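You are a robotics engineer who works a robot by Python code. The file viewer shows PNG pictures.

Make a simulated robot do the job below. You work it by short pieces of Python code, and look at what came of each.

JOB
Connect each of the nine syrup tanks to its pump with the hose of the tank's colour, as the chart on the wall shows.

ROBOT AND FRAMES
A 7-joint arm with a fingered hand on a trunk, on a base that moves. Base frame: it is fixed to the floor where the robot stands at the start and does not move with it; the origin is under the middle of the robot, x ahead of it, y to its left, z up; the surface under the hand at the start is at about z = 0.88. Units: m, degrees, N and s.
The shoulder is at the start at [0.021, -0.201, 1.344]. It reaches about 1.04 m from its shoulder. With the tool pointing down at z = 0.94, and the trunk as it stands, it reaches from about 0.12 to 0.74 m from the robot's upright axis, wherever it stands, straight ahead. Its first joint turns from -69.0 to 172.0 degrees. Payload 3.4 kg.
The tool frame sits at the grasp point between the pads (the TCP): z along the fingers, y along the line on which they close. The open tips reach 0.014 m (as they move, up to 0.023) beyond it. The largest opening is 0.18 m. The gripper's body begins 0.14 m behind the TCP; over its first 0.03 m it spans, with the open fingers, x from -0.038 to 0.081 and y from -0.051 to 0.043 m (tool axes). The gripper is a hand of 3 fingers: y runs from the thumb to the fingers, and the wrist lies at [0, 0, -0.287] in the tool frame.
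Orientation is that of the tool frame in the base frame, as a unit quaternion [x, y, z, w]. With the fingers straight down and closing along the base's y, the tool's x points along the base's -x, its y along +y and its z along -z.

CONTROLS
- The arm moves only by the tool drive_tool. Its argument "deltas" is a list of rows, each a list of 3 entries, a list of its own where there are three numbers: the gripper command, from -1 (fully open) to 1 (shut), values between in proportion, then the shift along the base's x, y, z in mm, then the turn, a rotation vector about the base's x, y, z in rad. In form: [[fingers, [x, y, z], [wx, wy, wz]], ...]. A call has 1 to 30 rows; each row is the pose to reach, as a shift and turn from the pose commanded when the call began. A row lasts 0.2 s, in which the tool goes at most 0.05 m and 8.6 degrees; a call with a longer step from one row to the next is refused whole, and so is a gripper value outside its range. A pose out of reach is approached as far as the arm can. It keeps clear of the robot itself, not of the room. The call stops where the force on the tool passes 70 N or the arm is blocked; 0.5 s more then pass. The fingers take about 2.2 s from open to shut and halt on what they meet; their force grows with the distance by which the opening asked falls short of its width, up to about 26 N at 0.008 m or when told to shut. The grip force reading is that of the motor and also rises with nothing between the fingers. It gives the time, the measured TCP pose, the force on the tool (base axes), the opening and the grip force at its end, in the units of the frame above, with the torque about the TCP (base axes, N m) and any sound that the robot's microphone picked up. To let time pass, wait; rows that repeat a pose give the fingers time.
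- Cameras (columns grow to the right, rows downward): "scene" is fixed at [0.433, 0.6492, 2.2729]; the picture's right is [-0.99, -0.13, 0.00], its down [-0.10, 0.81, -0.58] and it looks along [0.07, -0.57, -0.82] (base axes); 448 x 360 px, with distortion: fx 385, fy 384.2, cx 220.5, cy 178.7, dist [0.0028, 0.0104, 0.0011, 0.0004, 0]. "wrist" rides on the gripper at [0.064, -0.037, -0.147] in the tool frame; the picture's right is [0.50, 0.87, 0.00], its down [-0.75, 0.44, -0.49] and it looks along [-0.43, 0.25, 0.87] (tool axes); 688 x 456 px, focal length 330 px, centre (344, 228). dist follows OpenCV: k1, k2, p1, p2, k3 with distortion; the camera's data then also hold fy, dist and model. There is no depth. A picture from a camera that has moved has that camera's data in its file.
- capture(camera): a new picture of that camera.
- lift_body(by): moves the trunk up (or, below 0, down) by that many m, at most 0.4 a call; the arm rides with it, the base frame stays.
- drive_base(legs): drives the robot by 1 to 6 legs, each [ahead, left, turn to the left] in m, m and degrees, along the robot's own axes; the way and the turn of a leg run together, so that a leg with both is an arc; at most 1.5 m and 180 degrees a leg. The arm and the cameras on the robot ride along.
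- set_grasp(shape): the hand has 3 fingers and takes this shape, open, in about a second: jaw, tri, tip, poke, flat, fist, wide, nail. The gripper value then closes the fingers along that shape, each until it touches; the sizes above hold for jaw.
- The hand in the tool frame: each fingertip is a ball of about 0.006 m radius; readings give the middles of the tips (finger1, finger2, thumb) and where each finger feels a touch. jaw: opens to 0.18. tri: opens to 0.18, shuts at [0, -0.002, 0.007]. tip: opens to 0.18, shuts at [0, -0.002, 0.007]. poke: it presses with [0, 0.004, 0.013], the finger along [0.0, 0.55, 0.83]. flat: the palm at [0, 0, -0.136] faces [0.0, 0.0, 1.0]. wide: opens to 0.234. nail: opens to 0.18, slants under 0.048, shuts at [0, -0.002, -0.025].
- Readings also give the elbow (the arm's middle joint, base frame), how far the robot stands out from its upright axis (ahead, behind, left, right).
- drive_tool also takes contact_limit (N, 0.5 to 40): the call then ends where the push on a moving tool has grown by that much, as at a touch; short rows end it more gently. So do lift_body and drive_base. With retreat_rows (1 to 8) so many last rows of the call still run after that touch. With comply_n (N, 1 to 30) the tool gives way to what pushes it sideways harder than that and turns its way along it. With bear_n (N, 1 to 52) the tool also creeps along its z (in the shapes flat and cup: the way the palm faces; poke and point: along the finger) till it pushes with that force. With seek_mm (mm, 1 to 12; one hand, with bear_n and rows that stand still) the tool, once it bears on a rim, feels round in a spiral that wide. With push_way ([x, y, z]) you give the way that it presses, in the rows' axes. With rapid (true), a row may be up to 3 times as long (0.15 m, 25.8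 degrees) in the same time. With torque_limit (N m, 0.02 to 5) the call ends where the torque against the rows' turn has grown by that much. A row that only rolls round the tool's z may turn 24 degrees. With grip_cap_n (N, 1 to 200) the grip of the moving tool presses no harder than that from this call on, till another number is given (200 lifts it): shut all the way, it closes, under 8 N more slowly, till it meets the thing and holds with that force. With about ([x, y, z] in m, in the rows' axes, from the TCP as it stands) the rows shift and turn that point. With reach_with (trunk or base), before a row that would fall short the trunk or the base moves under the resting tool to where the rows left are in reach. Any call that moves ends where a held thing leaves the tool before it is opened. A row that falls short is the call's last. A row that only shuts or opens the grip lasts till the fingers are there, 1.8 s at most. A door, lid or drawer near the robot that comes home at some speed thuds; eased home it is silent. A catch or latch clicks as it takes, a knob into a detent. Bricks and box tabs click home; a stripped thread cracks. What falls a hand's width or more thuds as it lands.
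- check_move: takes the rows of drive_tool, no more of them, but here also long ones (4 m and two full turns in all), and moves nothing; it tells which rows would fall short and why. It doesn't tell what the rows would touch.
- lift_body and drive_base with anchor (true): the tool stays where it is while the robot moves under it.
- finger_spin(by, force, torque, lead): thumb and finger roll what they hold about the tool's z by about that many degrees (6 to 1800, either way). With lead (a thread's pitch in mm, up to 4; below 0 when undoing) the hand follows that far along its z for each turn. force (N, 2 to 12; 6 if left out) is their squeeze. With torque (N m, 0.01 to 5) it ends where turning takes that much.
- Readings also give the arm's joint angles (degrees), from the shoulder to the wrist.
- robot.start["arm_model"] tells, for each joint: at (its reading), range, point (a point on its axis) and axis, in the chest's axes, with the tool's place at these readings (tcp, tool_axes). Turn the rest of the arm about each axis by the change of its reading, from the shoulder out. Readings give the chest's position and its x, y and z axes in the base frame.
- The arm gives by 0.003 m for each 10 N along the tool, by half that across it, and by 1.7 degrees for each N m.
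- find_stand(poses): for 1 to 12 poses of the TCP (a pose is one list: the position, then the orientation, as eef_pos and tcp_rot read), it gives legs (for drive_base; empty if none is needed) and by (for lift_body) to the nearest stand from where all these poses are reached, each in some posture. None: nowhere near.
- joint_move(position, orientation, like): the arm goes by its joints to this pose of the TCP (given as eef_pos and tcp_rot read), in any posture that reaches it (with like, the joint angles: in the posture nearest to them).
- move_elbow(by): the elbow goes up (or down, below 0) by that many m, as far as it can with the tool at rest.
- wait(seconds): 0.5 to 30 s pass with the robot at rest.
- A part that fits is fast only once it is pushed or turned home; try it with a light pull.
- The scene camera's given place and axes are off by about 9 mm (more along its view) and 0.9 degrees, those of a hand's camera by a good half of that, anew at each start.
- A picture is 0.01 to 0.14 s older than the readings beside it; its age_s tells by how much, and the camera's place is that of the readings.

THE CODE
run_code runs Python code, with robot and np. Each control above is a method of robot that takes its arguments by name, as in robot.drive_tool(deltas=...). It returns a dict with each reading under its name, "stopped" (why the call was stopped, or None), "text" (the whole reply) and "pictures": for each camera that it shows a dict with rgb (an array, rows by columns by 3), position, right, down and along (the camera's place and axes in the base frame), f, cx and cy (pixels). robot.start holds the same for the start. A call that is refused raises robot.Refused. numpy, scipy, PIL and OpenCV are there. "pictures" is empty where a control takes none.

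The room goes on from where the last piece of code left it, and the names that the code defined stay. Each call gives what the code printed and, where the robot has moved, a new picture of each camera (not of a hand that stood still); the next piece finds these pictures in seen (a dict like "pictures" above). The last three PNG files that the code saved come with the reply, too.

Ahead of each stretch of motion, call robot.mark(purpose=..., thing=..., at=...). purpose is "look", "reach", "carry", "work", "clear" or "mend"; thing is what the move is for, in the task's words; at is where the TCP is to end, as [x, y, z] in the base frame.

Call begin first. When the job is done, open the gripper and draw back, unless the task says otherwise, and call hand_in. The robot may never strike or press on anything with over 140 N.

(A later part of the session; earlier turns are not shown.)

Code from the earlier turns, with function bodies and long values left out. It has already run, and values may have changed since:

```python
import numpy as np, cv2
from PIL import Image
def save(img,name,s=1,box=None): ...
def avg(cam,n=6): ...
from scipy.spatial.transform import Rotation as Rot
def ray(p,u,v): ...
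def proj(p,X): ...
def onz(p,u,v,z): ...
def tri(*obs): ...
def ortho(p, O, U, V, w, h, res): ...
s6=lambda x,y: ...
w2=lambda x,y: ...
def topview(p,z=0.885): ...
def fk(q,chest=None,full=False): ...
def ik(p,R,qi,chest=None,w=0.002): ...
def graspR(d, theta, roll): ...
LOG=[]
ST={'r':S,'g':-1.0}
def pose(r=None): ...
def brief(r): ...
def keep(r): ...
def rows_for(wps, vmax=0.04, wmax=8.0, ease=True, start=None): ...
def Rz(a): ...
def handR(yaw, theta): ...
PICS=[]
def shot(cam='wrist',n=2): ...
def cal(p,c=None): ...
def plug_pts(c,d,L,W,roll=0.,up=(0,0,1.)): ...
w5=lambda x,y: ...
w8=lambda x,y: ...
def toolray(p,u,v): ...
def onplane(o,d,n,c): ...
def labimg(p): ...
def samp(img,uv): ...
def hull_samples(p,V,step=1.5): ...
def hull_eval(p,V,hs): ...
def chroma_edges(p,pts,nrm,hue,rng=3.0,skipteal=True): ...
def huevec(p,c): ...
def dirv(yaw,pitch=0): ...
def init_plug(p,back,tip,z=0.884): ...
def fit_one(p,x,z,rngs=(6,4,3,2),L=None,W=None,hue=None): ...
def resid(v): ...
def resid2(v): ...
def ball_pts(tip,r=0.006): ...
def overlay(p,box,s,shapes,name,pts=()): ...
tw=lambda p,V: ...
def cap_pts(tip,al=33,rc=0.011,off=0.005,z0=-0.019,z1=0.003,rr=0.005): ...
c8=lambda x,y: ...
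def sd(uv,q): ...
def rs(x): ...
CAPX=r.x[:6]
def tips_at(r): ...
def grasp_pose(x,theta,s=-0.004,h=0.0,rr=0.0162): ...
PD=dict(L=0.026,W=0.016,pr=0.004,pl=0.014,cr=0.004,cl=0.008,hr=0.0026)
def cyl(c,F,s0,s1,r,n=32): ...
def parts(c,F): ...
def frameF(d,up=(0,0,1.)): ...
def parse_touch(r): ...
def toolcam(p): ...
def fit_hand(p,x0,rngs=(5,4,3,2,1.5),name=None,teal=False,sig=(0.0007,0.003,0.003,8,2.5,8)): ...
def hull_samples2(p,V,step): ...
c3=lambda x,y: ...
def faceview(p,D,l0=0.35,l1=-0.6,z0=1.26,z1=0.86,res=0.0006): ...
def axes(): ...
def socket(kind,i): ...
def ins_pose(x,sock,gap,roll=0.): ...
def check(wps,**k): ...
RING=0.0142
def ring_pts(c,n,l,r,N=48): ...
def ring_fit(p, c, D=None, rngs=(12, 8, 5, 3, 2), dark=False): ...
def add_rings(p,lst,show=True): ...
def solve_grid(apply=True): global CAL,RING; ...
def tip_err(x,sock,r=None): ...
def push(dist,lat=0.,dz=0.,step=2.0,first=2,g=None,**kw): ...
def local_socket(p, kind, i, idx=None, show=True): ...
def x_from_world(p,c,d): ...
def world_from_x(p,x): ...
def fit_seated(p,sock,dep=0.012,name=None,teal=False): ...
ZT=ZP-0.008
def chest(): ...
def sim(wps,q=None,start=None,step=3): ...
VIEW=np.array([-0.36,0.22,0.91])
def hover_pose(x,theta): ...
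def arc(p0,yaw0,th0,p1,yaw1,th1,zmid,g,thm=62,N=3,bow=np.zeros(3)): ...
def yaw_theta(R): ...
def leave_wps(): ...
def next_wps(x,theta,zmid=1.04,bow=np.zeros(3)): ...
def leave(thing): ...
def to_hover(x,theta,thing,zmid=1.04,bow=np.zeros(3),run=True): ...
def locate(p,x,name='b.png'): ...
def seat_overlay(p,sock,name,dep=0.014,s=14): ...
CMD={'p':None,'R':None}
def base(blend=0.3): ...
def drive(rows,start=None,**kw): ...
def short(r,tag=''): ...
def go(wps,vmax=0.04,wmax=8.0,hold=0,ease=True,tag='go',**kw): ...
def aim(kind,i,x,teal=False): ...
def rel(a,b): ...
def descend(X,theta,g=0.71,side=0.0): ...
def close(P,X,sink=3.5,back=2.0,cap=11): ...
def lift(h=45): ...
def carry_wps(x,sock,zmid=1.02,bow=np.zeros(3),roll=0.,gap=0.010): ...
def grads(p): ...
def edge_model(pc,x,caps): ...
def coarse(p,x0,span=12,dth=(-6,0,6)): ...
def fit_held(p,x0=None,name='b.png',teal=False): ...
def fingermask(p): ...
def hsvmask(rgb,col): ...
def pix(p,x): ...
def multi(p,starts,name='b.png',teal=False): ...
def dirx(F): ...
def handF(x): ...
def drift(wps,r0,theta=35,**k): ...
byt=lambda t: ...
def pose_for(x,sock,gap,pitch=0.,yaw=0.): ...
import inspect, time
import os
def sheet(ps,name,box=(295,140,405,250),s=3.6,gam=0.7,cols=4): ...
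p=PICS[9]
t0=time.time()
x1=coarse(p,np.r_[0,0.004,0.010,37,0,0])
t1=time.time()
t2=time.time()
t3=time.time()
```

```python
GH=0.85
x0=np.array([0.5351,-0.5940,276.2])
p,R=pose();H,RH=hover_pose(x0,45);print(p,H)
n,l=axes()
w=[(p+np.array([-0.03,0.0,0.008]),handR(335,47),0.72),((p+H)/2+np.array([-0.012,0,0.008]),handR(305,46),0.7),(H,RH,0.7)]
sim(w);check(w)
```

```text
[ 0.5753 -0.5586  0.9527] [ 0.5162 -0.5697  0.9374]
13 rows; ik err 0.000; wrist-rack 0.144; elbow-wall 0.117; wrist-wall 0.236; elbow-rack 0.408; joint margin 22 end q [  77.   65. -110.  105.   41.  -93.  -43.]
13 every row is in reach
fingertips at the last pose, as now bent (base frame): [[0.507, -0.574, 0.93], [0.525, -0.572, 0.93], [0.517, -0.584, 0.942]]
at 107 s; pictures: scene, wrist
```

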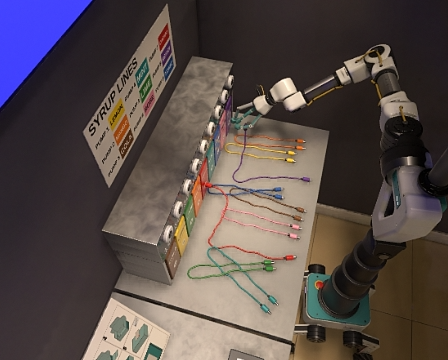

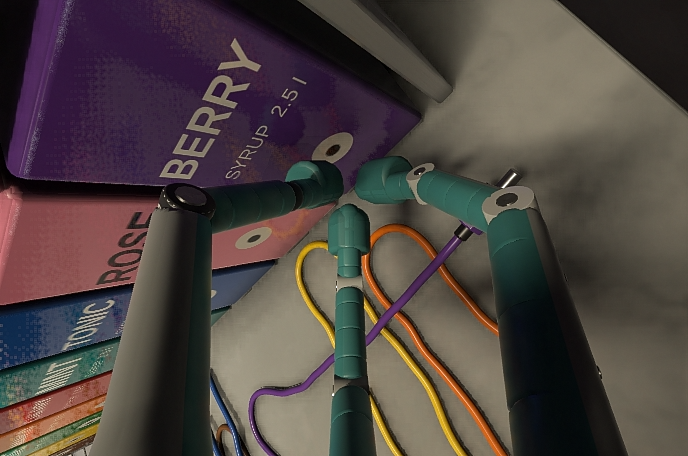

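```python
robot.mark(purpose='mend',thing='berry hose plug',at=grasp_pose(x0,45)[0].tolist())
r=go(w,grip_cap_n=12)
p=shot(n=2);X=locate(p,x0);save(p['rgb'],'a.png',1.4);print(r['joint angles'])
```

```text
go t 110.4 pos [0.5155, -0.5686, 0.9376] F [-0.7, -0.5, -0.3] w 0.0262 grip 0.0 [] 
plug [  0.535   -0.5935 275.0129] moved [-0.1  0.5 -1.2] rms 0.26 frac 0.88
[74.5, 65.1, -106.5, 106.3, 40.2, -94.8, -43.2]
at 110 s; pictures: scene, wrist, b.png, a.png
```

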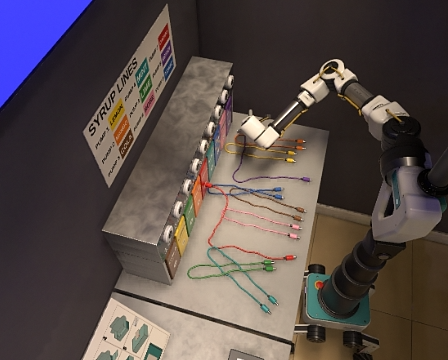

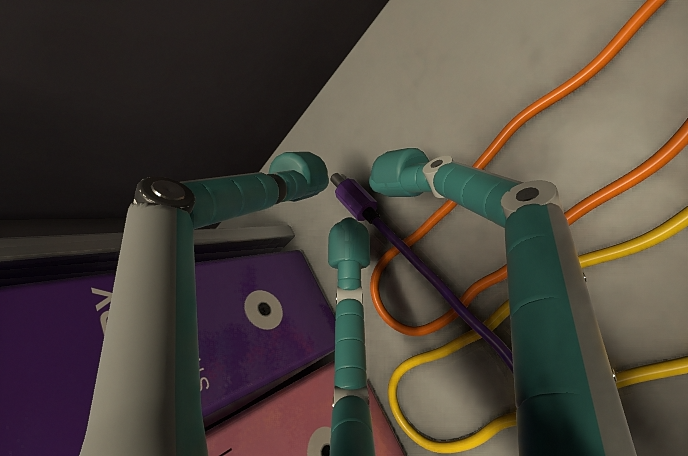

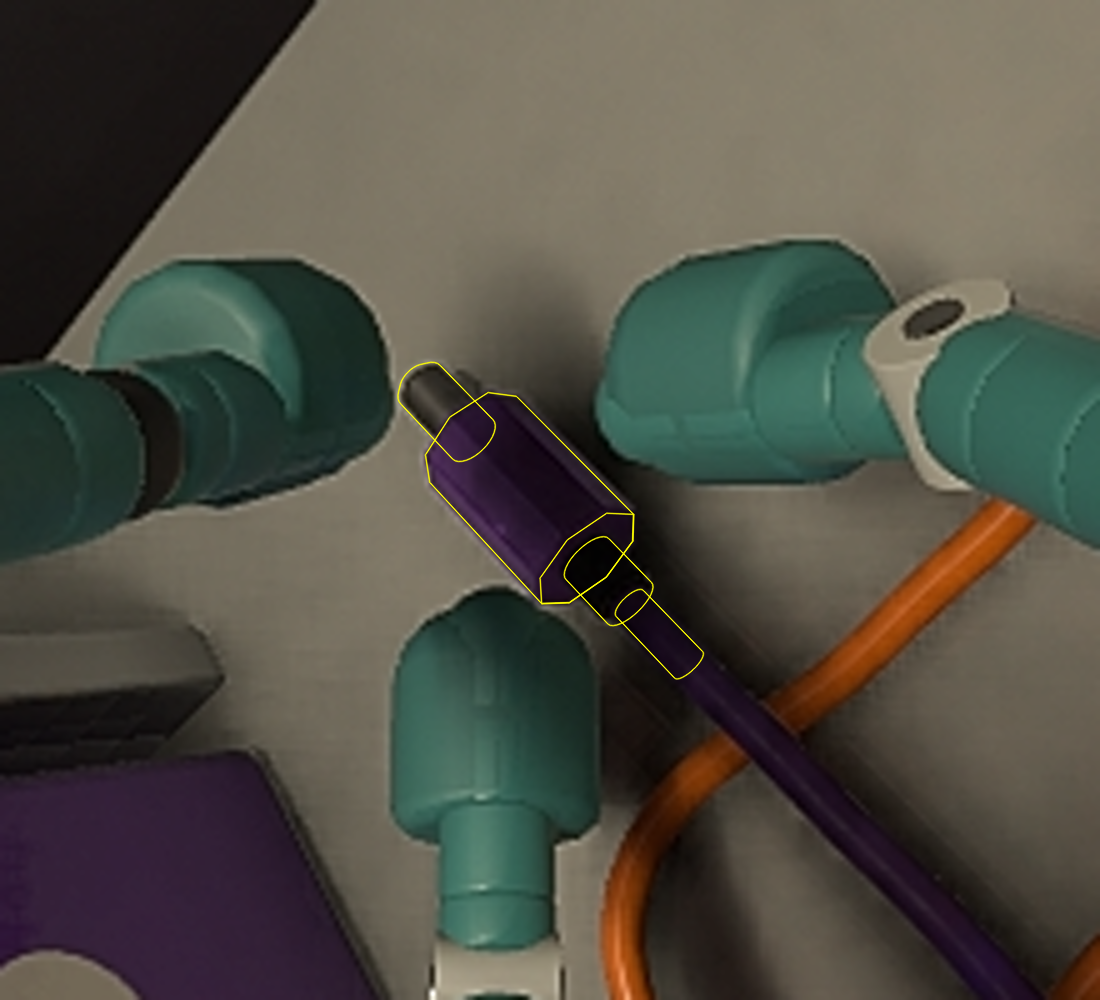

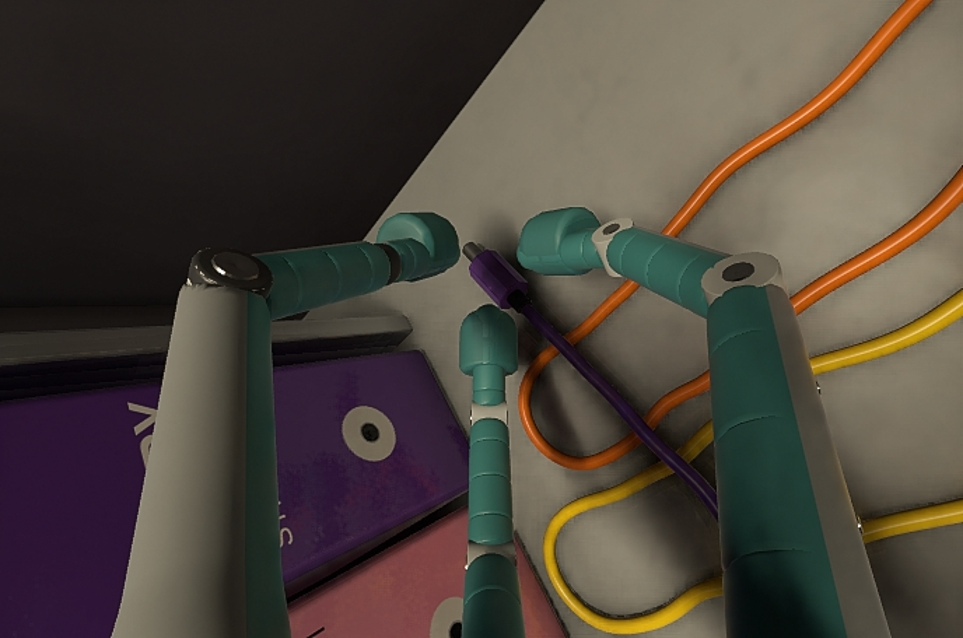

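```python
def descend(X,theta,g=0.71,side=0.0,s=-0.0062):
    P,R=grasp_pose(X,theta,s=s);o=frameF(dirv(X[2]))[:,1]*side/1000
    r=go([(P+o+[0,0,0.022],R,g),(P+o+[0,0,0.005],R,g)],vmax=0.015,tag='over')
    r=go([(P+o+[0,0,-0.005],R,g)],vmax=0.002,ease=False,contact_limit=2.5,tag='touch')
    p,Rm=pose();h=[float(round((p+Rm@np.array(t))[2]-ZT,4)) for t in r['fingertips']];print('   off (mm, along/side/up)',((p-P)@frameF(dirv(X[2]))*1000).round(1),'tip heights',h)
    return P,R,max(h[:2])<0.0115
def close(P,X,sink=2.5,back=0.0,cap=12):
    p,_=pose();F=frameF(dirv(X[2]));e=F[:,1]*((P-p)@F[:,1])*1000*0.8+F[:,0]*min(0,(P-p)@F[:,0])*1000*0.8;dn=np.array([0,0,-sink])-F[:,0]*back;g=ST['g'];Z=[0,0,0]
    rows=[[g,(dn*0.4+e*0.6).tolist(),Z],[0.77,(dn+e).tolist(),Z],[GH,(dn+e).tolist(),Z],[GH,(dn+e).tolist(),Z]]
    r=drive(rows,grip_cap_n=cap);short(r,'close');tips(r);return r
def tips(r):
    t=np.array(r['fingertips'])*1000;print('   tips',t.round(1).tolist(),'D %.1f'%((t[0,1]+t[1,1])/2-t[2,1]))
P,R,ok=descend(X,45)
if ok:
    r=close(P,X);pa=shot(n=1);x=fit_held(pa,[0,0.004,0.012,45,0,0],name=None)
    robot.mark(purpose='carry',thing='berry hose plug',at=(socket('tank',9)-n*0.04).tolist())
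    r=drive([[GH,[0,0,z],[0,0,0]] for z in (3,8,15,20)]);short(r,'lift');tips(r)
    pb=shot(n=1);x=fit_held(pb,x,name='b.png');sheet([pa,pb],'a.png',cols=2,s=5)
```

```text
over t 111.9 pos [0.5353, -0.5885, 0.9041] F [0.5, 0.1, -0.4] w 0.0262 grip 0.1 [] 
touch t 113.6 pos [0.5337, -0.5874, 0.8997] F [0.1, -0.4, 2.1] w 0.0262 grip 0.0 ['touch: [[0.0136, 0.0127, 0.0137], [-0.0144, 0.0117, 0.0138], -]'] STOP: stopped in row 6: the force on the tool changed by as much as was asked; the commanded pose now lies on the ro
   off (mm, along/side/up) [-0.7 -0.7  2.2] tip heights [0.0096, 0.0097, 0.0305]
close t 115.2 pos [0.5347, -0.5896, 0.8958] F [0.5, -0.1, 2.2] w 0.0216 grip 12.6 ['mean force: [0.33, 0.15, 1.79]', 'touch: [[0.0079, 0.0051, 0.0057], [-0.0081, 0.0051, 0.0053], [0.0002, -0.009, 0.0078]]'] 
   tips [[11.7, 5.0, 5.9], [-12.4, 5.2, 5.5], [0.1, -12.0, 5.0]] D 17.1
hand fit [-0.      0.0023  0.0077 41.6567  1.6652  0.6753] sd [0.0003 0.0002 0.0008 0.5554 0.3443 2.2462] n [72, 36, 36, 0] rms 0.37 tip [-0.0008 -0.0157  0.0279]
   slide 0.5 mm; touches in plug frame [[-3.9, -8.0, -0.4], [-3.7, 8.0, -0.1], [7.3, -0.6, 8.7]]
lift t 116.5 pos [0.5346, -0.5893, 0.9156] F [-0.3, -0.2, -0.2] w 0.0204 grip 12.3 ['touch: [[0.0086, 0.0064, 0.0065], [-0.0084, 0.0058, 0.0054], [0.0007, -0.0073, 0.0066]]'] 
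   tips [[12.0, 5.9, 6.2], [-12.6, 6.1, 5.8], [0.4, -10.2, 4.0]] D 16.2
hand fit [ 0.0024  0.0038  0.0092 37.9766  1.0525 -2.2121] sd [0.0004 0.0003 0.0009 0.5804 0.3773 2.2224] n [64, 28, 47, 0] rms 0.39 tip [ 0.0019 -0.0129  0.0305]
   slide 0.0 mm; touches in plug frame [[-3.9, -6.1, -0.4], [-4.1, 10.9, 0.7], [4.8, 1.6, 10.3]]
at 116 s; pictures: scene, wrist, b.png, a.png
```

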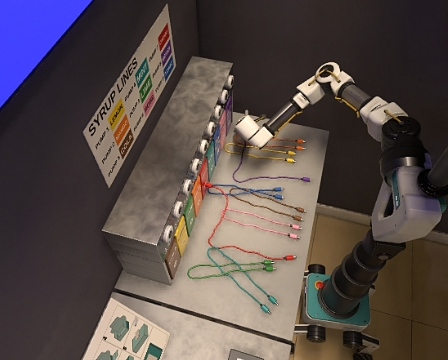

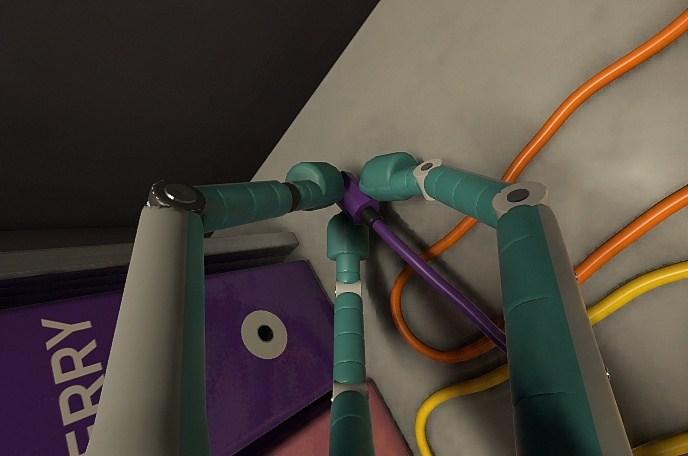

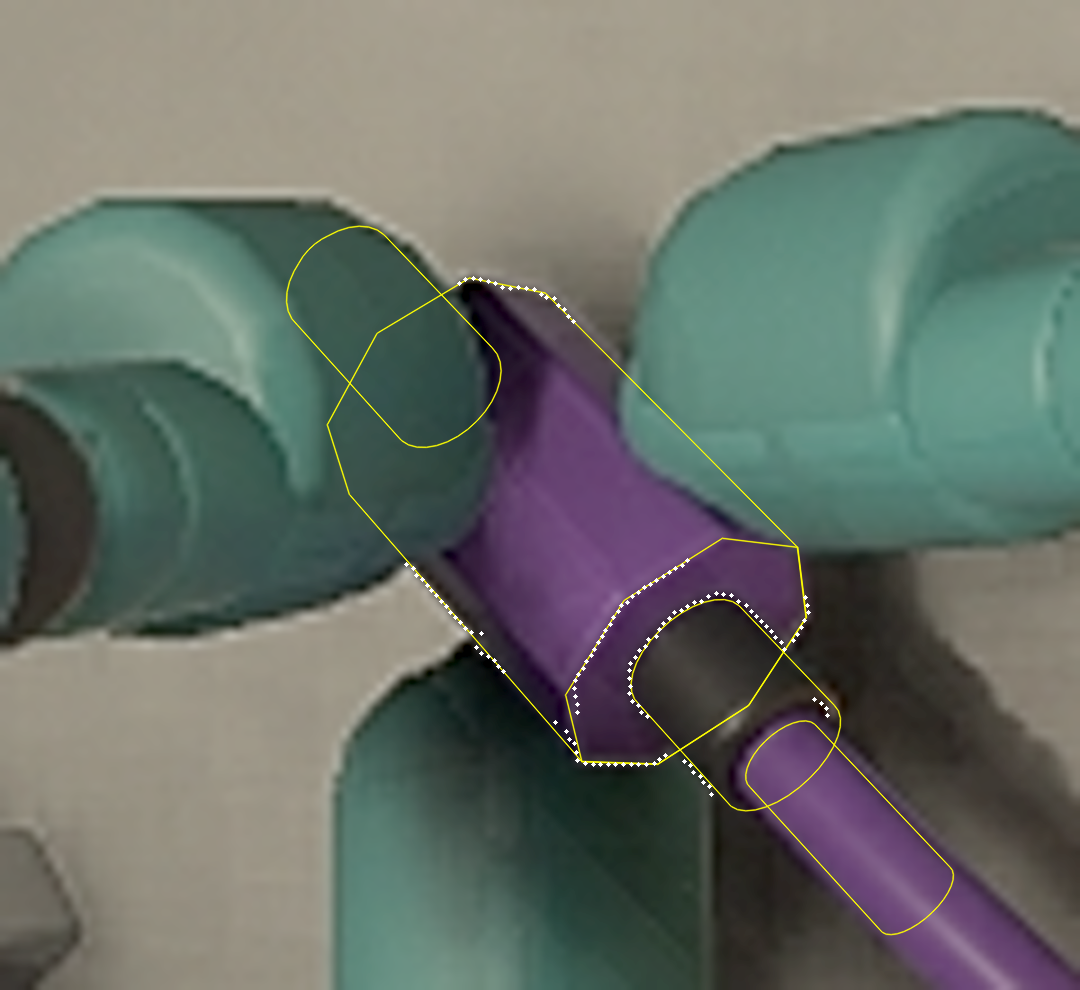

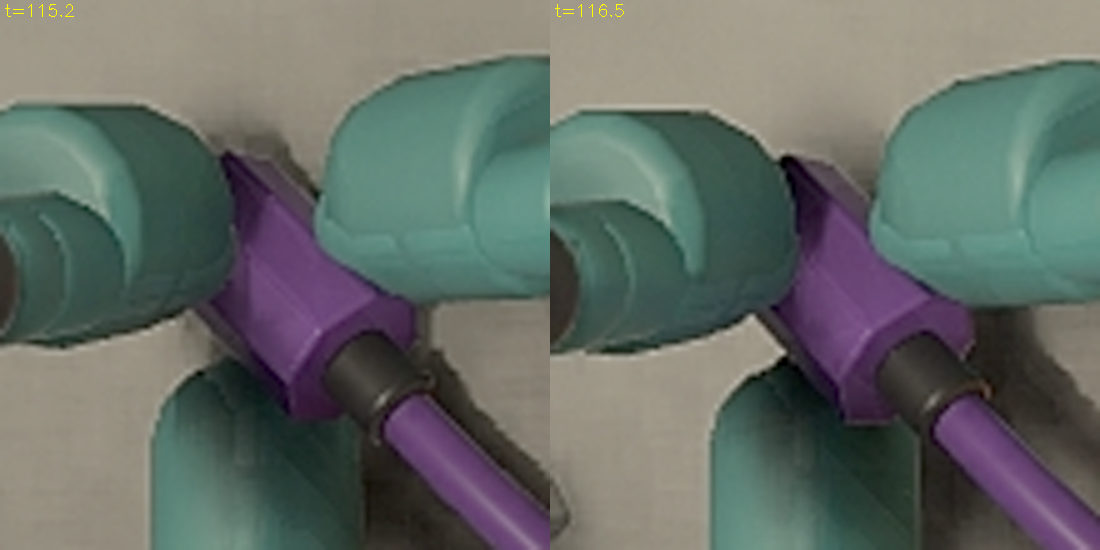

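```python
A=[];B=[]
for p in PICS:
    if p.get('cam')=='wrist' and 'pos' in p:
        A.append(p['R'].T@(np.array(p['position'])-p['pos']));B.append(p['R'].T@np.stack([p['right'],p['down'],p['along']],1))
A=np.array(A);TCp=np.median(A,0);TCR=Rot.from_matrix(np.array(B)).mean().as_matrix();print(TCp,TCR)
print(((A-TCp)*1000).round(1)[-14:]);print([round(float(np.degrees(Rot.from_matrix(b@TCR.T).magnitude())),2) for b in B][-14:])
c=robot.capture(camera='wrist');print(c.keys(),c['text'][:400],{k:v for k,v in c['pictures']['wrist'].items() if k!='rgb'})
```

```text
[ 0.0641 -0.0372 -0.1478] [[ 0.5001 -0.7536 -0.4265]
 [ 0.8659  0.4354  0.246 ]
 [ 0.0003 -0.4923  0.8704]]
[[-1.   1.2  1.7]
 [ 0.3 -0.2 -0.5]
 [-0.9 -1.2  2. ]
 [-1.  -1.2  2. ]
 [-0.  -0.  -0. ]
 [-0.7  1.1 -0.2]
 [ 0.1  1.1 -0.5]
 [ 0.1  1.1 -0.5]
 [ 1.  -0.1 -2.1]
 [ 1.  -0.1 -2.1]
 [ 1.  -0.1 -2.1]
 [ 0.5 -0.3 -0.8]
 [-1.2  0.6 -1.3]
 [ 0.5  0.8  0.9]]
[0.03, 0.14, 0.16, 0.18, 0.21, 0.14, 0.23, 0.23, 0.12, 0.12, 0.12, 0.16, 0.1, 0.32]
dict_keys(['stopped', 'text', 'taken', 'pictures']) taken {'position': array([ 0.4628, -0.5171,  1.0449]), 'right': array([-0.552 ,  0.5669, -0.6114]), 'down': array([0.6932, 0.7195, 0.0413]), 'along': array([ 0.4634, -0.401 , -0.7903]), 'f': 330.1, 'cx': 344.0, 'cy': 228.0, 'age_s': 0.023}
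at 116 s; pictures: none, as the robot has not moved
```

```python
def fixpose(p):
    M=np.stack([p['right'],p['down'],p['along']],1);R=Rot.from_matrix(M@TCR.T).as_matrix();p['R']=R;p['pos']=np.array(p['position'])-R@TCp
    p['right'],p['down'],p['along']=(R@TCR).T;return p
def shot(cam='wrist',n=1):
    rs=[robot.capture(camera=cam) for i in range(n)]
    p=dict(rs[-1]['pictures'][cam]);p['rgb']=np.mean([q['pictures'][cam]['rgb'].astype(float) for q in rs],0).round().astype(np.uint8)
    r=ST['r'];p['pos'],p['R']=pose(r);p['tips']=np.array(r['fingertips']);p['cam']=cam;p['r']={k:v for k,v in r.items() if k!='pictures'}
    if cam=='wrist': fixpose(p)
    PICS.append(p);return p
for p in PICS:
    if p.get('cam')=='wrist' and 'pos' in p: fixpose(p)
def fit_held(p,x0=None,name='b.png',teal=False,verbose=True):
    t=parse_touch(p['r']);tp=p['tips']
    if x0 is None: x0=[0,0.004,0.010,37,0,0]
    xm=(tp[0,0]+tp[1,0])/2
    if t[0] is not None and t[1] is not None: xm=(xm+(t[0][0]+t[1][0])/2)/2
    x1=coarse(p,np.r_[xm,x0[1:4],0,0])
    x=fit_hand(p,x1,rngs=(3,2.5,2,1.5),name=name,teal=teal,sig=(0.0008,0.003,0.003,8,3,10));F0=handF(np.r_[x[:5],0])
    o=toolcam(p)['position'];v=x[:3]-o;v/=np.linalg.norm(v);A=[1/0.0016];b=[0]
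    if t[2] is not None: A.append(v@F0[:,2]/0.0008);b.append(((np.array(t[2])-x[:3])@F0[:,2]-0.0087)/0.0008)
    if t[0] is not None and t[1] is not None: A.append(v@F0[:,1]/0.0005);b.append((((np.array(t[0])+t[1]+tp[0]+tp[1])/4-x[:3])@F0[:,1])/0.0005)
    s=np.dot(A,b)/np.dot(A,A);x=x.copy();x[:3]+=v*s
    print('   slide %.1f mm; touches in plug frame'%(s*1000),[None if a is None else ((np.array(a)-x[:3])@F0*1000).round(1).tolist() for a in t]);return x
for p in (PICS[5],PICS[6],PICS[8],PICS[9],PICS[10],pa,pb):
    print(p['r']['time']);x=fit_held(p,[0,0.004,0.011,40,0,0],name=None)
sk=socket('tank',9);xe=x.copy();xe[3]-=2
P,R=ins_pose(np.r_[xe[:4],0,0],sk,0.012);print(P,yaw_theta(R))
w=[(np.array([0.537,-0.582,0.938]),handR(298,40),GH),(np.array([0.546,-0.566,0.951]),handR(333,35),GH),(P-n*0.008+[0,0,0.001],R,GH),(P,R,GH)]
sim(w);check(w,wmax=7)
```

```text
9.8
hand fit [-0.0002  0.0043  0.0131 38.3954 -0.7588 -1.0241] sd [0.0003 0.0002 0.0008 0.4832 0.2842 2.2932] n [60, 32, 60, 12] rms 0.35 tip [ 0.0002 -0.0125  0.0343]
   slide -1.0 mm; touches in plug frame [[-5.3, -7.7, 4.0], [-5.3, 8.0, 4.1], [0.7, 0.2, 9.5]]
11.3
hand fit [ 0.0003  0.0044  0.0117 35.6882 -0.5967 -2.418 ] sd [0.0003 0.0002 0.0008 0.4935 0.2878 2.214 ] n [58, 31, 69, 12] rms 0.40 tip [ 0.0006 -0.0114  0.0336]
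   slide -0.4 mm; touches in plug frame [[-4.6, -7.6, 3.4], [-5.4, 8.9, 3.6], [-0.9, 0.5, 9.9]]
23.2
hand fit [ 0.0003  0.0053  0.0134 37.9972 -2.1561  0.7986] sd [0.0003 0.0002 0.0008 0.4914 0.2718 2.2356] n [69, 40, 68, 16] rms 0.42 tip [ 0.0013 -0.0113  0.0346]
   slide -0.3 mm; touches in plug frame [[-4.9, -7.3, 3.6], [-5.8, 9.1, 4.9], [-0.5, 0.4, 9.3]]
25.1
hand fit [ 0.0004  0.0054  0.0134 37.9125 -1.9478 -1.7745] sd [0.0003 0.0002 0.0008 0.4953 0.2701 2.1826] n [66, 41, 68, 18] rms 0.42 tip [ 0.0013 -0.0112  0.0347]
   slide -0.5 mm; touches in plug frame [[-5.2, -6.5, 4.2], [-6.2, 8.0, 4.8], [-0.7, 0.6, 9.4]]
28.7
hand fit [ 0.0011  0.0057  0.0133 38.7423 -3.3339 14.2631] sd [0.0003 0.0003 0.0009 0.6547 0.374  2.6515] n [65, 32, 69, 9] rms 0.45 tip [ 0.0026 -0.0112  0.0343]
   slide -0.9 mm; touches in plug frame [[-4.8, -7.8, 3.8], [-5.3, 8.3, 2.9], [-0.6, 1.6, 9.2]]
115.2
hand fit [ 0.0007  0.0018  0.0094 41.5556  1.5435 -0.0912] sd [0.0003 0.0003 0.0009 0.5691 0.3697 2.3707] n [69, 30, 36, 0] rms 0.37 tip [-0.     -0.0161  0.0296]
   slide 0.5 mm; touches in plug frame [[-5.4, -7.2, 0.4], [-5.2, 8.8, 0.6], [5.8, 0.2, 9.5]]
116.5
hand fit [ 0.0011  0.0025  0.0086 38.1307  0.9142 -1.3675] sd [0.0003 0.0002 0.0008 0.5501 0.3504 2.2187] n [73, 31, 48, 0] rms 0.39 tip [ 0.0006 -0.0141  0.0298]
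   slide 0.8 mm; touches in plug frame [[-4.6, -7.7, -1.2], [-4.8, 9.3, -0.0], [4.0, 0.0, 9.6]]
[ 0.5686 -0.56    0.9462] (np.float64(352.39935602532194), np.float64(36.130728787848206))
11 rows; ik err 0.000; wrist-rack 0.190; elbow-wall 0.118; wrist-wall 0.216; elbow-rack 0.443; joint margin 30 end q [  71.   90. -115.  100.  -26.  -18.  -60.]
13 every row is in reach
fingertips at the last pose, as now bent (base frame): [[0.569, -0.571, 0.938], [0.572, -0.547, 0.938], [0.578, -0.56, 0.952]]
at 116 s; pictures: scene, wrist
```

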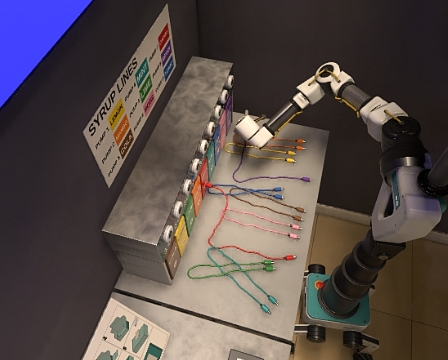

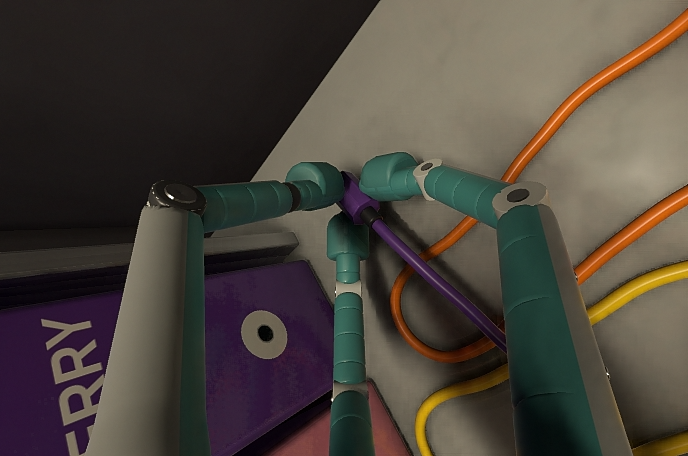

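```python
r=go(w,wmax=7);tips(r)
p=shot();sk=local_socket(p,'tank',9);x=fit_held(p,x,name='b.png')
def tip_err(x,sock,p):
    F=p['R']@handF(x);t=p['pos']+p['R']@x[:3]+F[:,0]*0.027;n,l=axes();d=t-sock
    return np.array([d@n,d@l,d[2]])*1000,np.degrees([np.arcsin(F[:,0]@l),np.arcsin(F[2,0])])
print(tip_err(x,sk,p),r['joint angles'])
```

```text
go t 120.4 pos [0.5692, -0.5593, 0.9453] F [0.1, 0.1, 0.5] w 0.0177 grip 12.1 ['touch: [[0.008, 0.0062, 0.005], [-0.0075, 0.0061, 0.0059], [-0.0005, -0.0046, 0.0083]]'] 
   tips [[12.0, 6.6, 4.8], [-12.6, 6.1, 5.8], [0.8, -9.9, 5.7]] D 16.2
rings [('tank', 7, 34), ('tank', 8, 48), ('tank', 9, 31)] shift mm [-1.9 -1.  -0.8]
hand fit [ 0.001   0.0039  0.0111 34.0493 -4.1741  0.5539] sd [0.0003 0.0002 0.0008 0.4595 0.2848 1.996 ] n [74, 34, 59, 17] rms 0.34 tip [ 0.0029 -0.0112  0.0334]
   slide 0.6 mm; touches in plug frame [[-6.2, -7.7, 1.9], [-6.5, 7.8, 1.4], [2.0, 1.4, 9.0]]
(array([-9.1919, -0.2861, -4.8189]), array([-4.1452, -2.1813])) [68.4, 89.8, -112.5, 101.2, -24.2, -19.6, -62.2]
at 121 s; pictures: scene, wrist, b.png
```

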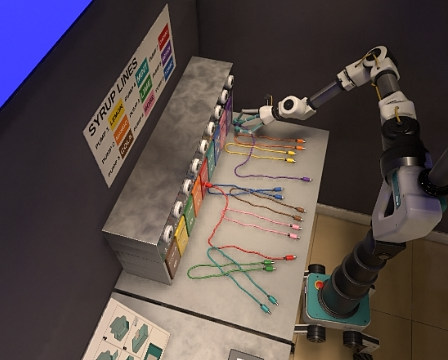

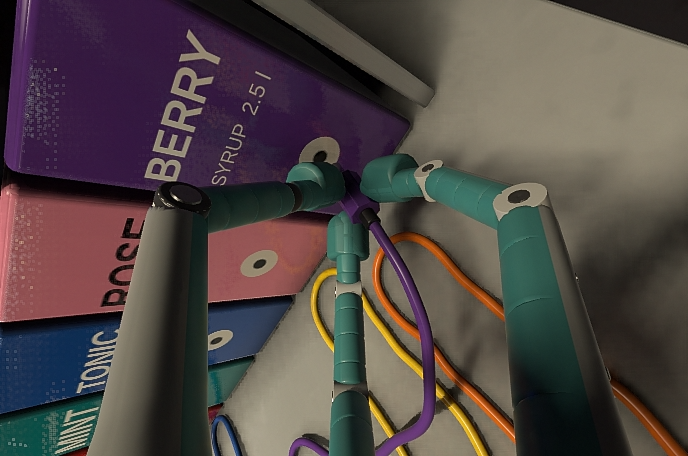

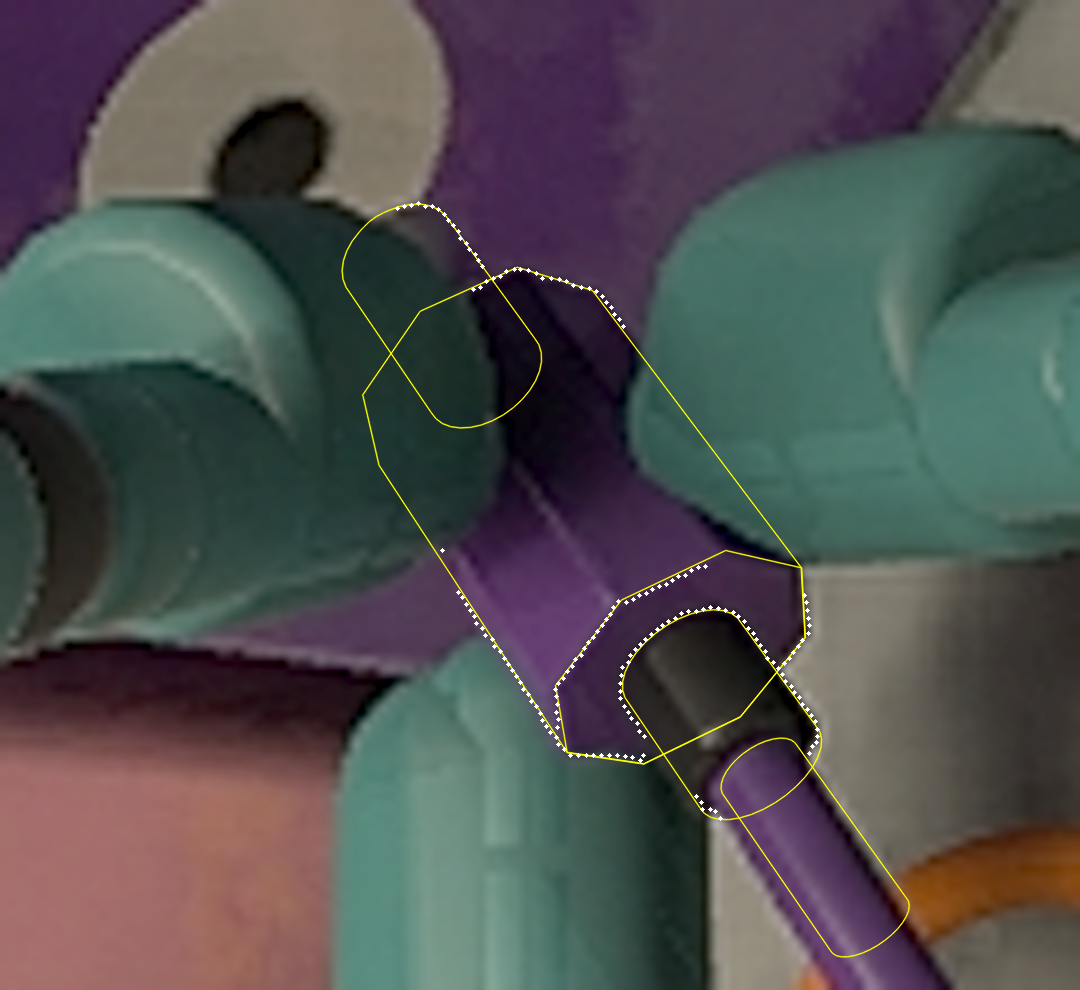

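```python
def relrow(p,P,R,g,f=1.0):
    return [g,((P-p['pos'])*1000*f).tolist(),(Rot.from_matrix(R@p['R'].T).as_rotvec()*f).tolist()]
def lineup(p,x,sk,gap=0.004):
    P,R=pose_for(x,sk,gap);d=np.linalg.norm(P-p['pos']);a=np.degrees(Rot.from_matrix(R@p['R'].T).magnitude());N=int(max(2,np.ceil(d/0.006),np.ceil(a/4)))
    r=drive([relrow(p,P,R,GH,(i+1)/N) for i in range(N)]);short(r,'lineup');return r
def slide_in(p,x,sk,depth=0.0105):
    gap=-tip_err(x,sk,p)[0][0]/1000;gs=np.arange(min(gap-0.0005,0.003),-depth-1e-4,-0.0022)
    rows=[relrow(p,*pose_for(x,sk,g_),GH) for g_ in gs]
    r=drive(rows,contact_limit=3);short(r,'slide');tips(r);return r
robot.mark(purpose='carry',thing='berry hose plug',at=pose_for(x,sk,-0.012)[0].tolist())
r=lineup(p,x,sk);p=shot();sk=local_socket(p,'tank',9);x=fit_held(p,x,name=None);e,a=tip_err(x,sk,p);print(e,a);p1=p
if np.hypot(e[1],e[2])<3.5:
    r=slide_in(p,x,sk);p=shot();sk2=local_socket(p,'tank',9);x2=fit_held(p,x,name='b.png');print(tip_err(x2,sk2,p));fit_seated(p,sk2,0.008)
sheet([p1,p],'a.png',cols=2,s=5,box=(285,125,405,245))
```

```text
lineup t 122.2 pos [0.5728, -0.5657, 0.9462] F [0.4, -0.2, 0.0] w 0.0177 grip 11.7 ['touch: [[0.0084, 0.0064, 0.0057], [-0.009, 0.0061, 0.0055], [-0.0004, -0.0049, 0.0085]]'] 
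rings [('tank', 7, 38), ('tank', 8, 48), ('tank', 9, 26)] shift mm [-1.8 -0.9 -0.8]
hand fit [ 0.0011  0.0039  0.0116 35.8351 -4.8589  0.7657] sd [0.0003 0.0002 0.0009 0.4696 0.2885 2.1814] n [67, 33, 53, 19] rms 0.33 tip [ 0.0033 -0.0118  0.0334]
   slide 0.5 mm; touches in plug frame [[-5.9, -8.1, 1.8], [-7.4, 9.3, 2.2], [2.2, 1.5, 9.4]]
[-3.4811 -3.418  -0.9165] [-0.6582  1.9548]
at 123 s; pictures: scene, wrist, a.png
```

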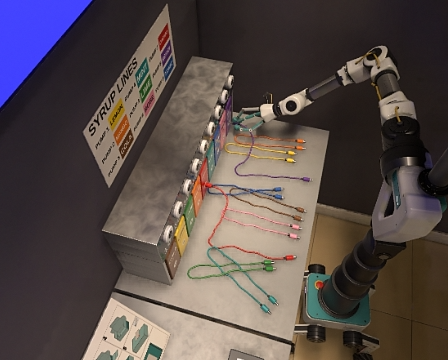

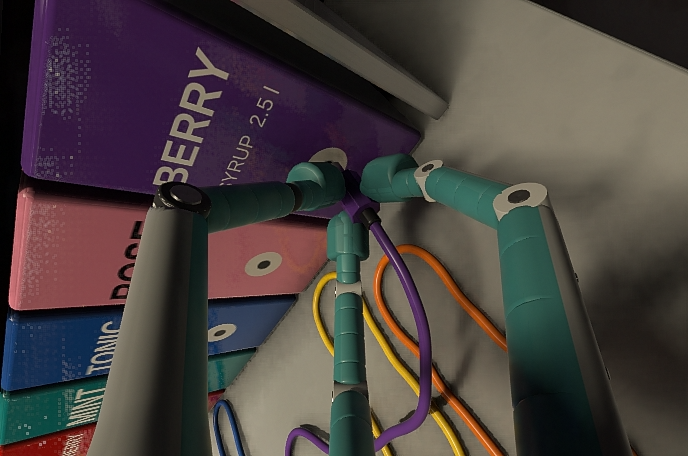

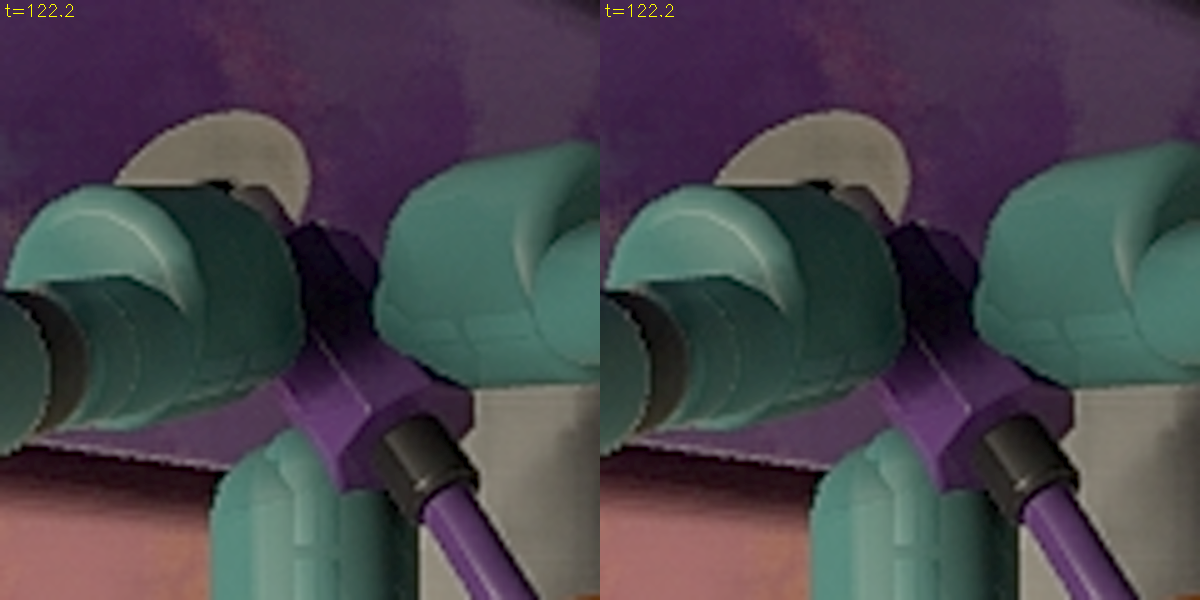

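```python
print('cmd',CMD['p'],yaw_theta(CMD['R']))
for q in PICS[-2:]: print(q['pos'],yaw_theta(q['R']),q['age_s'],q['r']['eef_pos'])
p=shot();print(p['pos'],yaw_theta(p['R']));sk=local_socket(p,'tank',9);x=fit_held(p,x,name=None);e,a=tip_err(x,sk,p);print(e,a)
print(LOG[-2]['text']);print(LOG[-1]['text'])
```

```text
cmd [ 0.5729 -0.5629  0.9497] (np.float64(356.86588964762086), np.float64(33.9077389533044))
[ 0.5686 -0.5592  0.944 ] (np.float64(352.0970409577267), np.float64(36.269842699522556)) 0.044 [0.5692, -0.5593, 0.9453]
[ 0.5728 -0.5651  0.946 ] (np.float64(356.7444894786439), np.float64(33.855869270867935)) 0.023 [0.5728, -0.5657, 0.9462]
[ 0.5736 -0.5647  0.9462] (np.float64(356.7175304941362), np.float64(33.85868971362848))
rings [('tank', 7, 39), ('tank', 8, 48), ('tank', 9, 30)] shift mm [-0.9 -1.2 -1.3]
hand fit [ 0.0009  0.0041  0.0133 41.7831 -4.8988  1.1172] sd [0.0003 0.0002 0.0009 0.5738 0.3242 2.637 ] n [65, 31, 46, 21] rms 0.31 tip [ 0.0032 -0.0138  0.0333]
   slide -0.3 mm; touches in plug frame [[-6.4, -8.0, 3.1], [-7.8, 9.4, 3.4], [2.5, 1.6, 9.7]]
[-3.1283 -2.7058  2.0452] [-0.7109  7.8856]
time: 120.4
eef_pos: [0.5692, -0.5593, 0.9453]
tcp_rot: [-0.589, 0.67, -0.343, 0.296]
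ft_force: [0.1, 0.1, 0.5]
moment: [-0.01, -0.02, -0.03]
gripper_width: 0.0177
grip_force: 12.1
shape: jaw
fingertips: [[0.012, 0.0066, 0.0048], [-0.0126, 0.0061, 0.0058], [0.0008, -0.0099, 0.0057]]
touch: [[0.008, 0.0062, 0.005], [-0.0075, 0.0061, 0.0059], [-0.0005, -0.0046, 0.0083]]
joint angles: [68.4, 89.8, -112.5, 101.2, -24.2, -19.6, -62.2]
elbow: [0.0454, -0.5878, 1.3207]
joints allow a turn about the tool's z of: [230.0, -110.0]
trunk travel left (down, up): [-0.448, 0.094]
robot x, y, heading: [-0.0003, -0.0017, 0.1]
stands out: [0.588, 0.258, 0.237, 0.66]
chest position: [0.0034, -0.0092, 1.3428]
chest axes: [[1.0, 0.0001, -0.0062], [0.0, 1.0, 0.0064], [0.0062, -0.0064, 1.0]]
time: 122.2
eef_pos: [0.5728, -0.5657, 0.9462]
tcp_rot: [-0.604, 0.643, -0.342, 0.324]
ft_force: [0.4, -0.2, 0.0]
moment: [0.0, -0.03, 0.0]
gripper_width: 0.0177
grip_force: 11.7
shape: jaw
fingertips: [[0.012, 0.0066, 0.0048], [-0.0126, 0.0061, 0.0058], [0.0008, -0.0099, 0.0057]]
touch: [[0.0084, 0.0064, 0.0057], [-0.009, 0.0061, 0.0055], [-0.0004, -0.0049, 0.0085]]
joint angles: [68.8, 89.9, -110.8, 93.0, -54.5, -10.5, -33.7]
elbow: [0.0472, -0.5876, 1.3219]
joints allow a turn about the tool's z of: [200.0, -140.0]
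trunk travel left (down, up): [-0.448, 0.094]
robot x, y, heading: [-0.0003, -0.0017, 0.1]
stands out: [0.592, 0.258, 0.237, 0.676]
chest position: [0.0034, -0.0094, 1.3428]
chest axes: [[1.0, 0.0001, -0.0062], [0.0, 1.0, 0.0065], [0.0062, -0.0065, 1.0]]
at 126 s; pictures: none, as the robot has not moved
```

```python
def slide_in(p,x,sk,depth=0.0105,turn=0.0):
    # plain shift: tip onto the hole's axis, then in; the grip point follows onto the axis as the pin goes deeper
    n,l=axes();e,a=tip_err(x,sk,p);d=p['R']@handF(x)[:,0];off=(d-n*(d@n))*31.0
    gap=-e[0];lat=-(l*e[1]+np.array([0,0,e[2]]));rows=[];Z=[0,0,0]
    g0=max(min(gap,2.5),gap-6)
    if np.linalg.norm(lat)>1.2: rows+=[[GH,(lat+n*(gap-g0)*0.5).tolist(),Z],[GH,(lat+n*(gap-g0)).tolist(),Z]]
    for dep in np.arange(-g0+2.2,depth*1000+1.1,2.2):
        rows.append([GH,(lat+n*(gap+dep)+off*np.clip((dep-1.5)/7,0,1)).tolist(),Z])
    r=drive(rows,contact_limit=3);short(r,'slide');tips(r);return r
p=shot();sk=local_socket(p,'tank',9);x=fit_held(p,np.r_[x[:3],42,0,0],name=None);e,a=tip_err(x,sk,p);print(e,a);p1=p
if np.hypot(e[1],e[2])<8 and e[0]<-1:
    r=slide_in(p,x,sk);p=shot();sk2=local_socket(p,'tank',9);x2=fit_held(p,x,name='b.png');print(tip_err(x2,sk2,p));fit_seated(p,sk2,0.008)
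sheet([p1,p],'a.png',cols=2,s=5,box=(285,125,405,245))
```

```text
rings [('tank', 7, 39), ('tank', 8, 48), ('tank', 9, 30)] shift mm [-0.9 -1.2 -1.3]
hand fit [ 0.001   0.004   0.0136 44.3386 -4.6068  0.5541] sd [0.0003 0.0002 0.0009 0.5864 0.3276 2.9912] n [66, 29, 41, 21] rms 0.34 tip [ 0.0031 -0.0148  0.0329]
   slide -0.3 mm; touches in plug frame [[-6.6, -7.9, 3.6], [-7.9, 9.5, 4.0], [2.6, 1.7, 9.7]]
[-2.9943 -2.6145  3.095 ] [-0.4522 10.4365]
slide t 132.2 pos [0.5768, -0.5635, 0.9465] F [0.8, 0.0, 0.1] w 0.0148 grip 11.4 [] STOP: stopped in row 7: the held thing left the tool; the commanded pose is now the measured one
   tips [[5.2, 2.0, 4.0], [-6.7, -0.2, 3.8], [-0.4, -4.3, 1.5]] D 5.2
rings [('tank', 7, 34), ('tank', 8, 48), ('tank', 9, 30)] shift mm [-2.  -1.2  0.2]
hand fit [ -0.0007   0.0069   0.0184  55.4817  -4.855  -16.5647] sd [0.0006 0.0005 0.002  1.8526 1.0362 6.1156] n [10, 1, 0, 25] rms 0.59 tip [ 0.0016 -0.0153  0.0337]
   slide 0.0 mm; touches in plug frame [None, None, None]
(array([2.2099, 1.1881, 0.8345]), array([-1.0088, 21.5584]))
hand fit [ 0.0017 -0.0039  0.0151 40.9216 -3.7637 14.5733] sd [0.0009 0.0004 0.0028 0.9136 0.6896 4.8461] n [25, 0, 2, 20] rms 0.47 tip [ 0.0035 -0.0215  0.0355]
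pin depth 7.9 mm (14 = home), miss [-0.1 -0.4 -0.2]
at 132 s; pictures: scene, wrist, b.png, a.png
```

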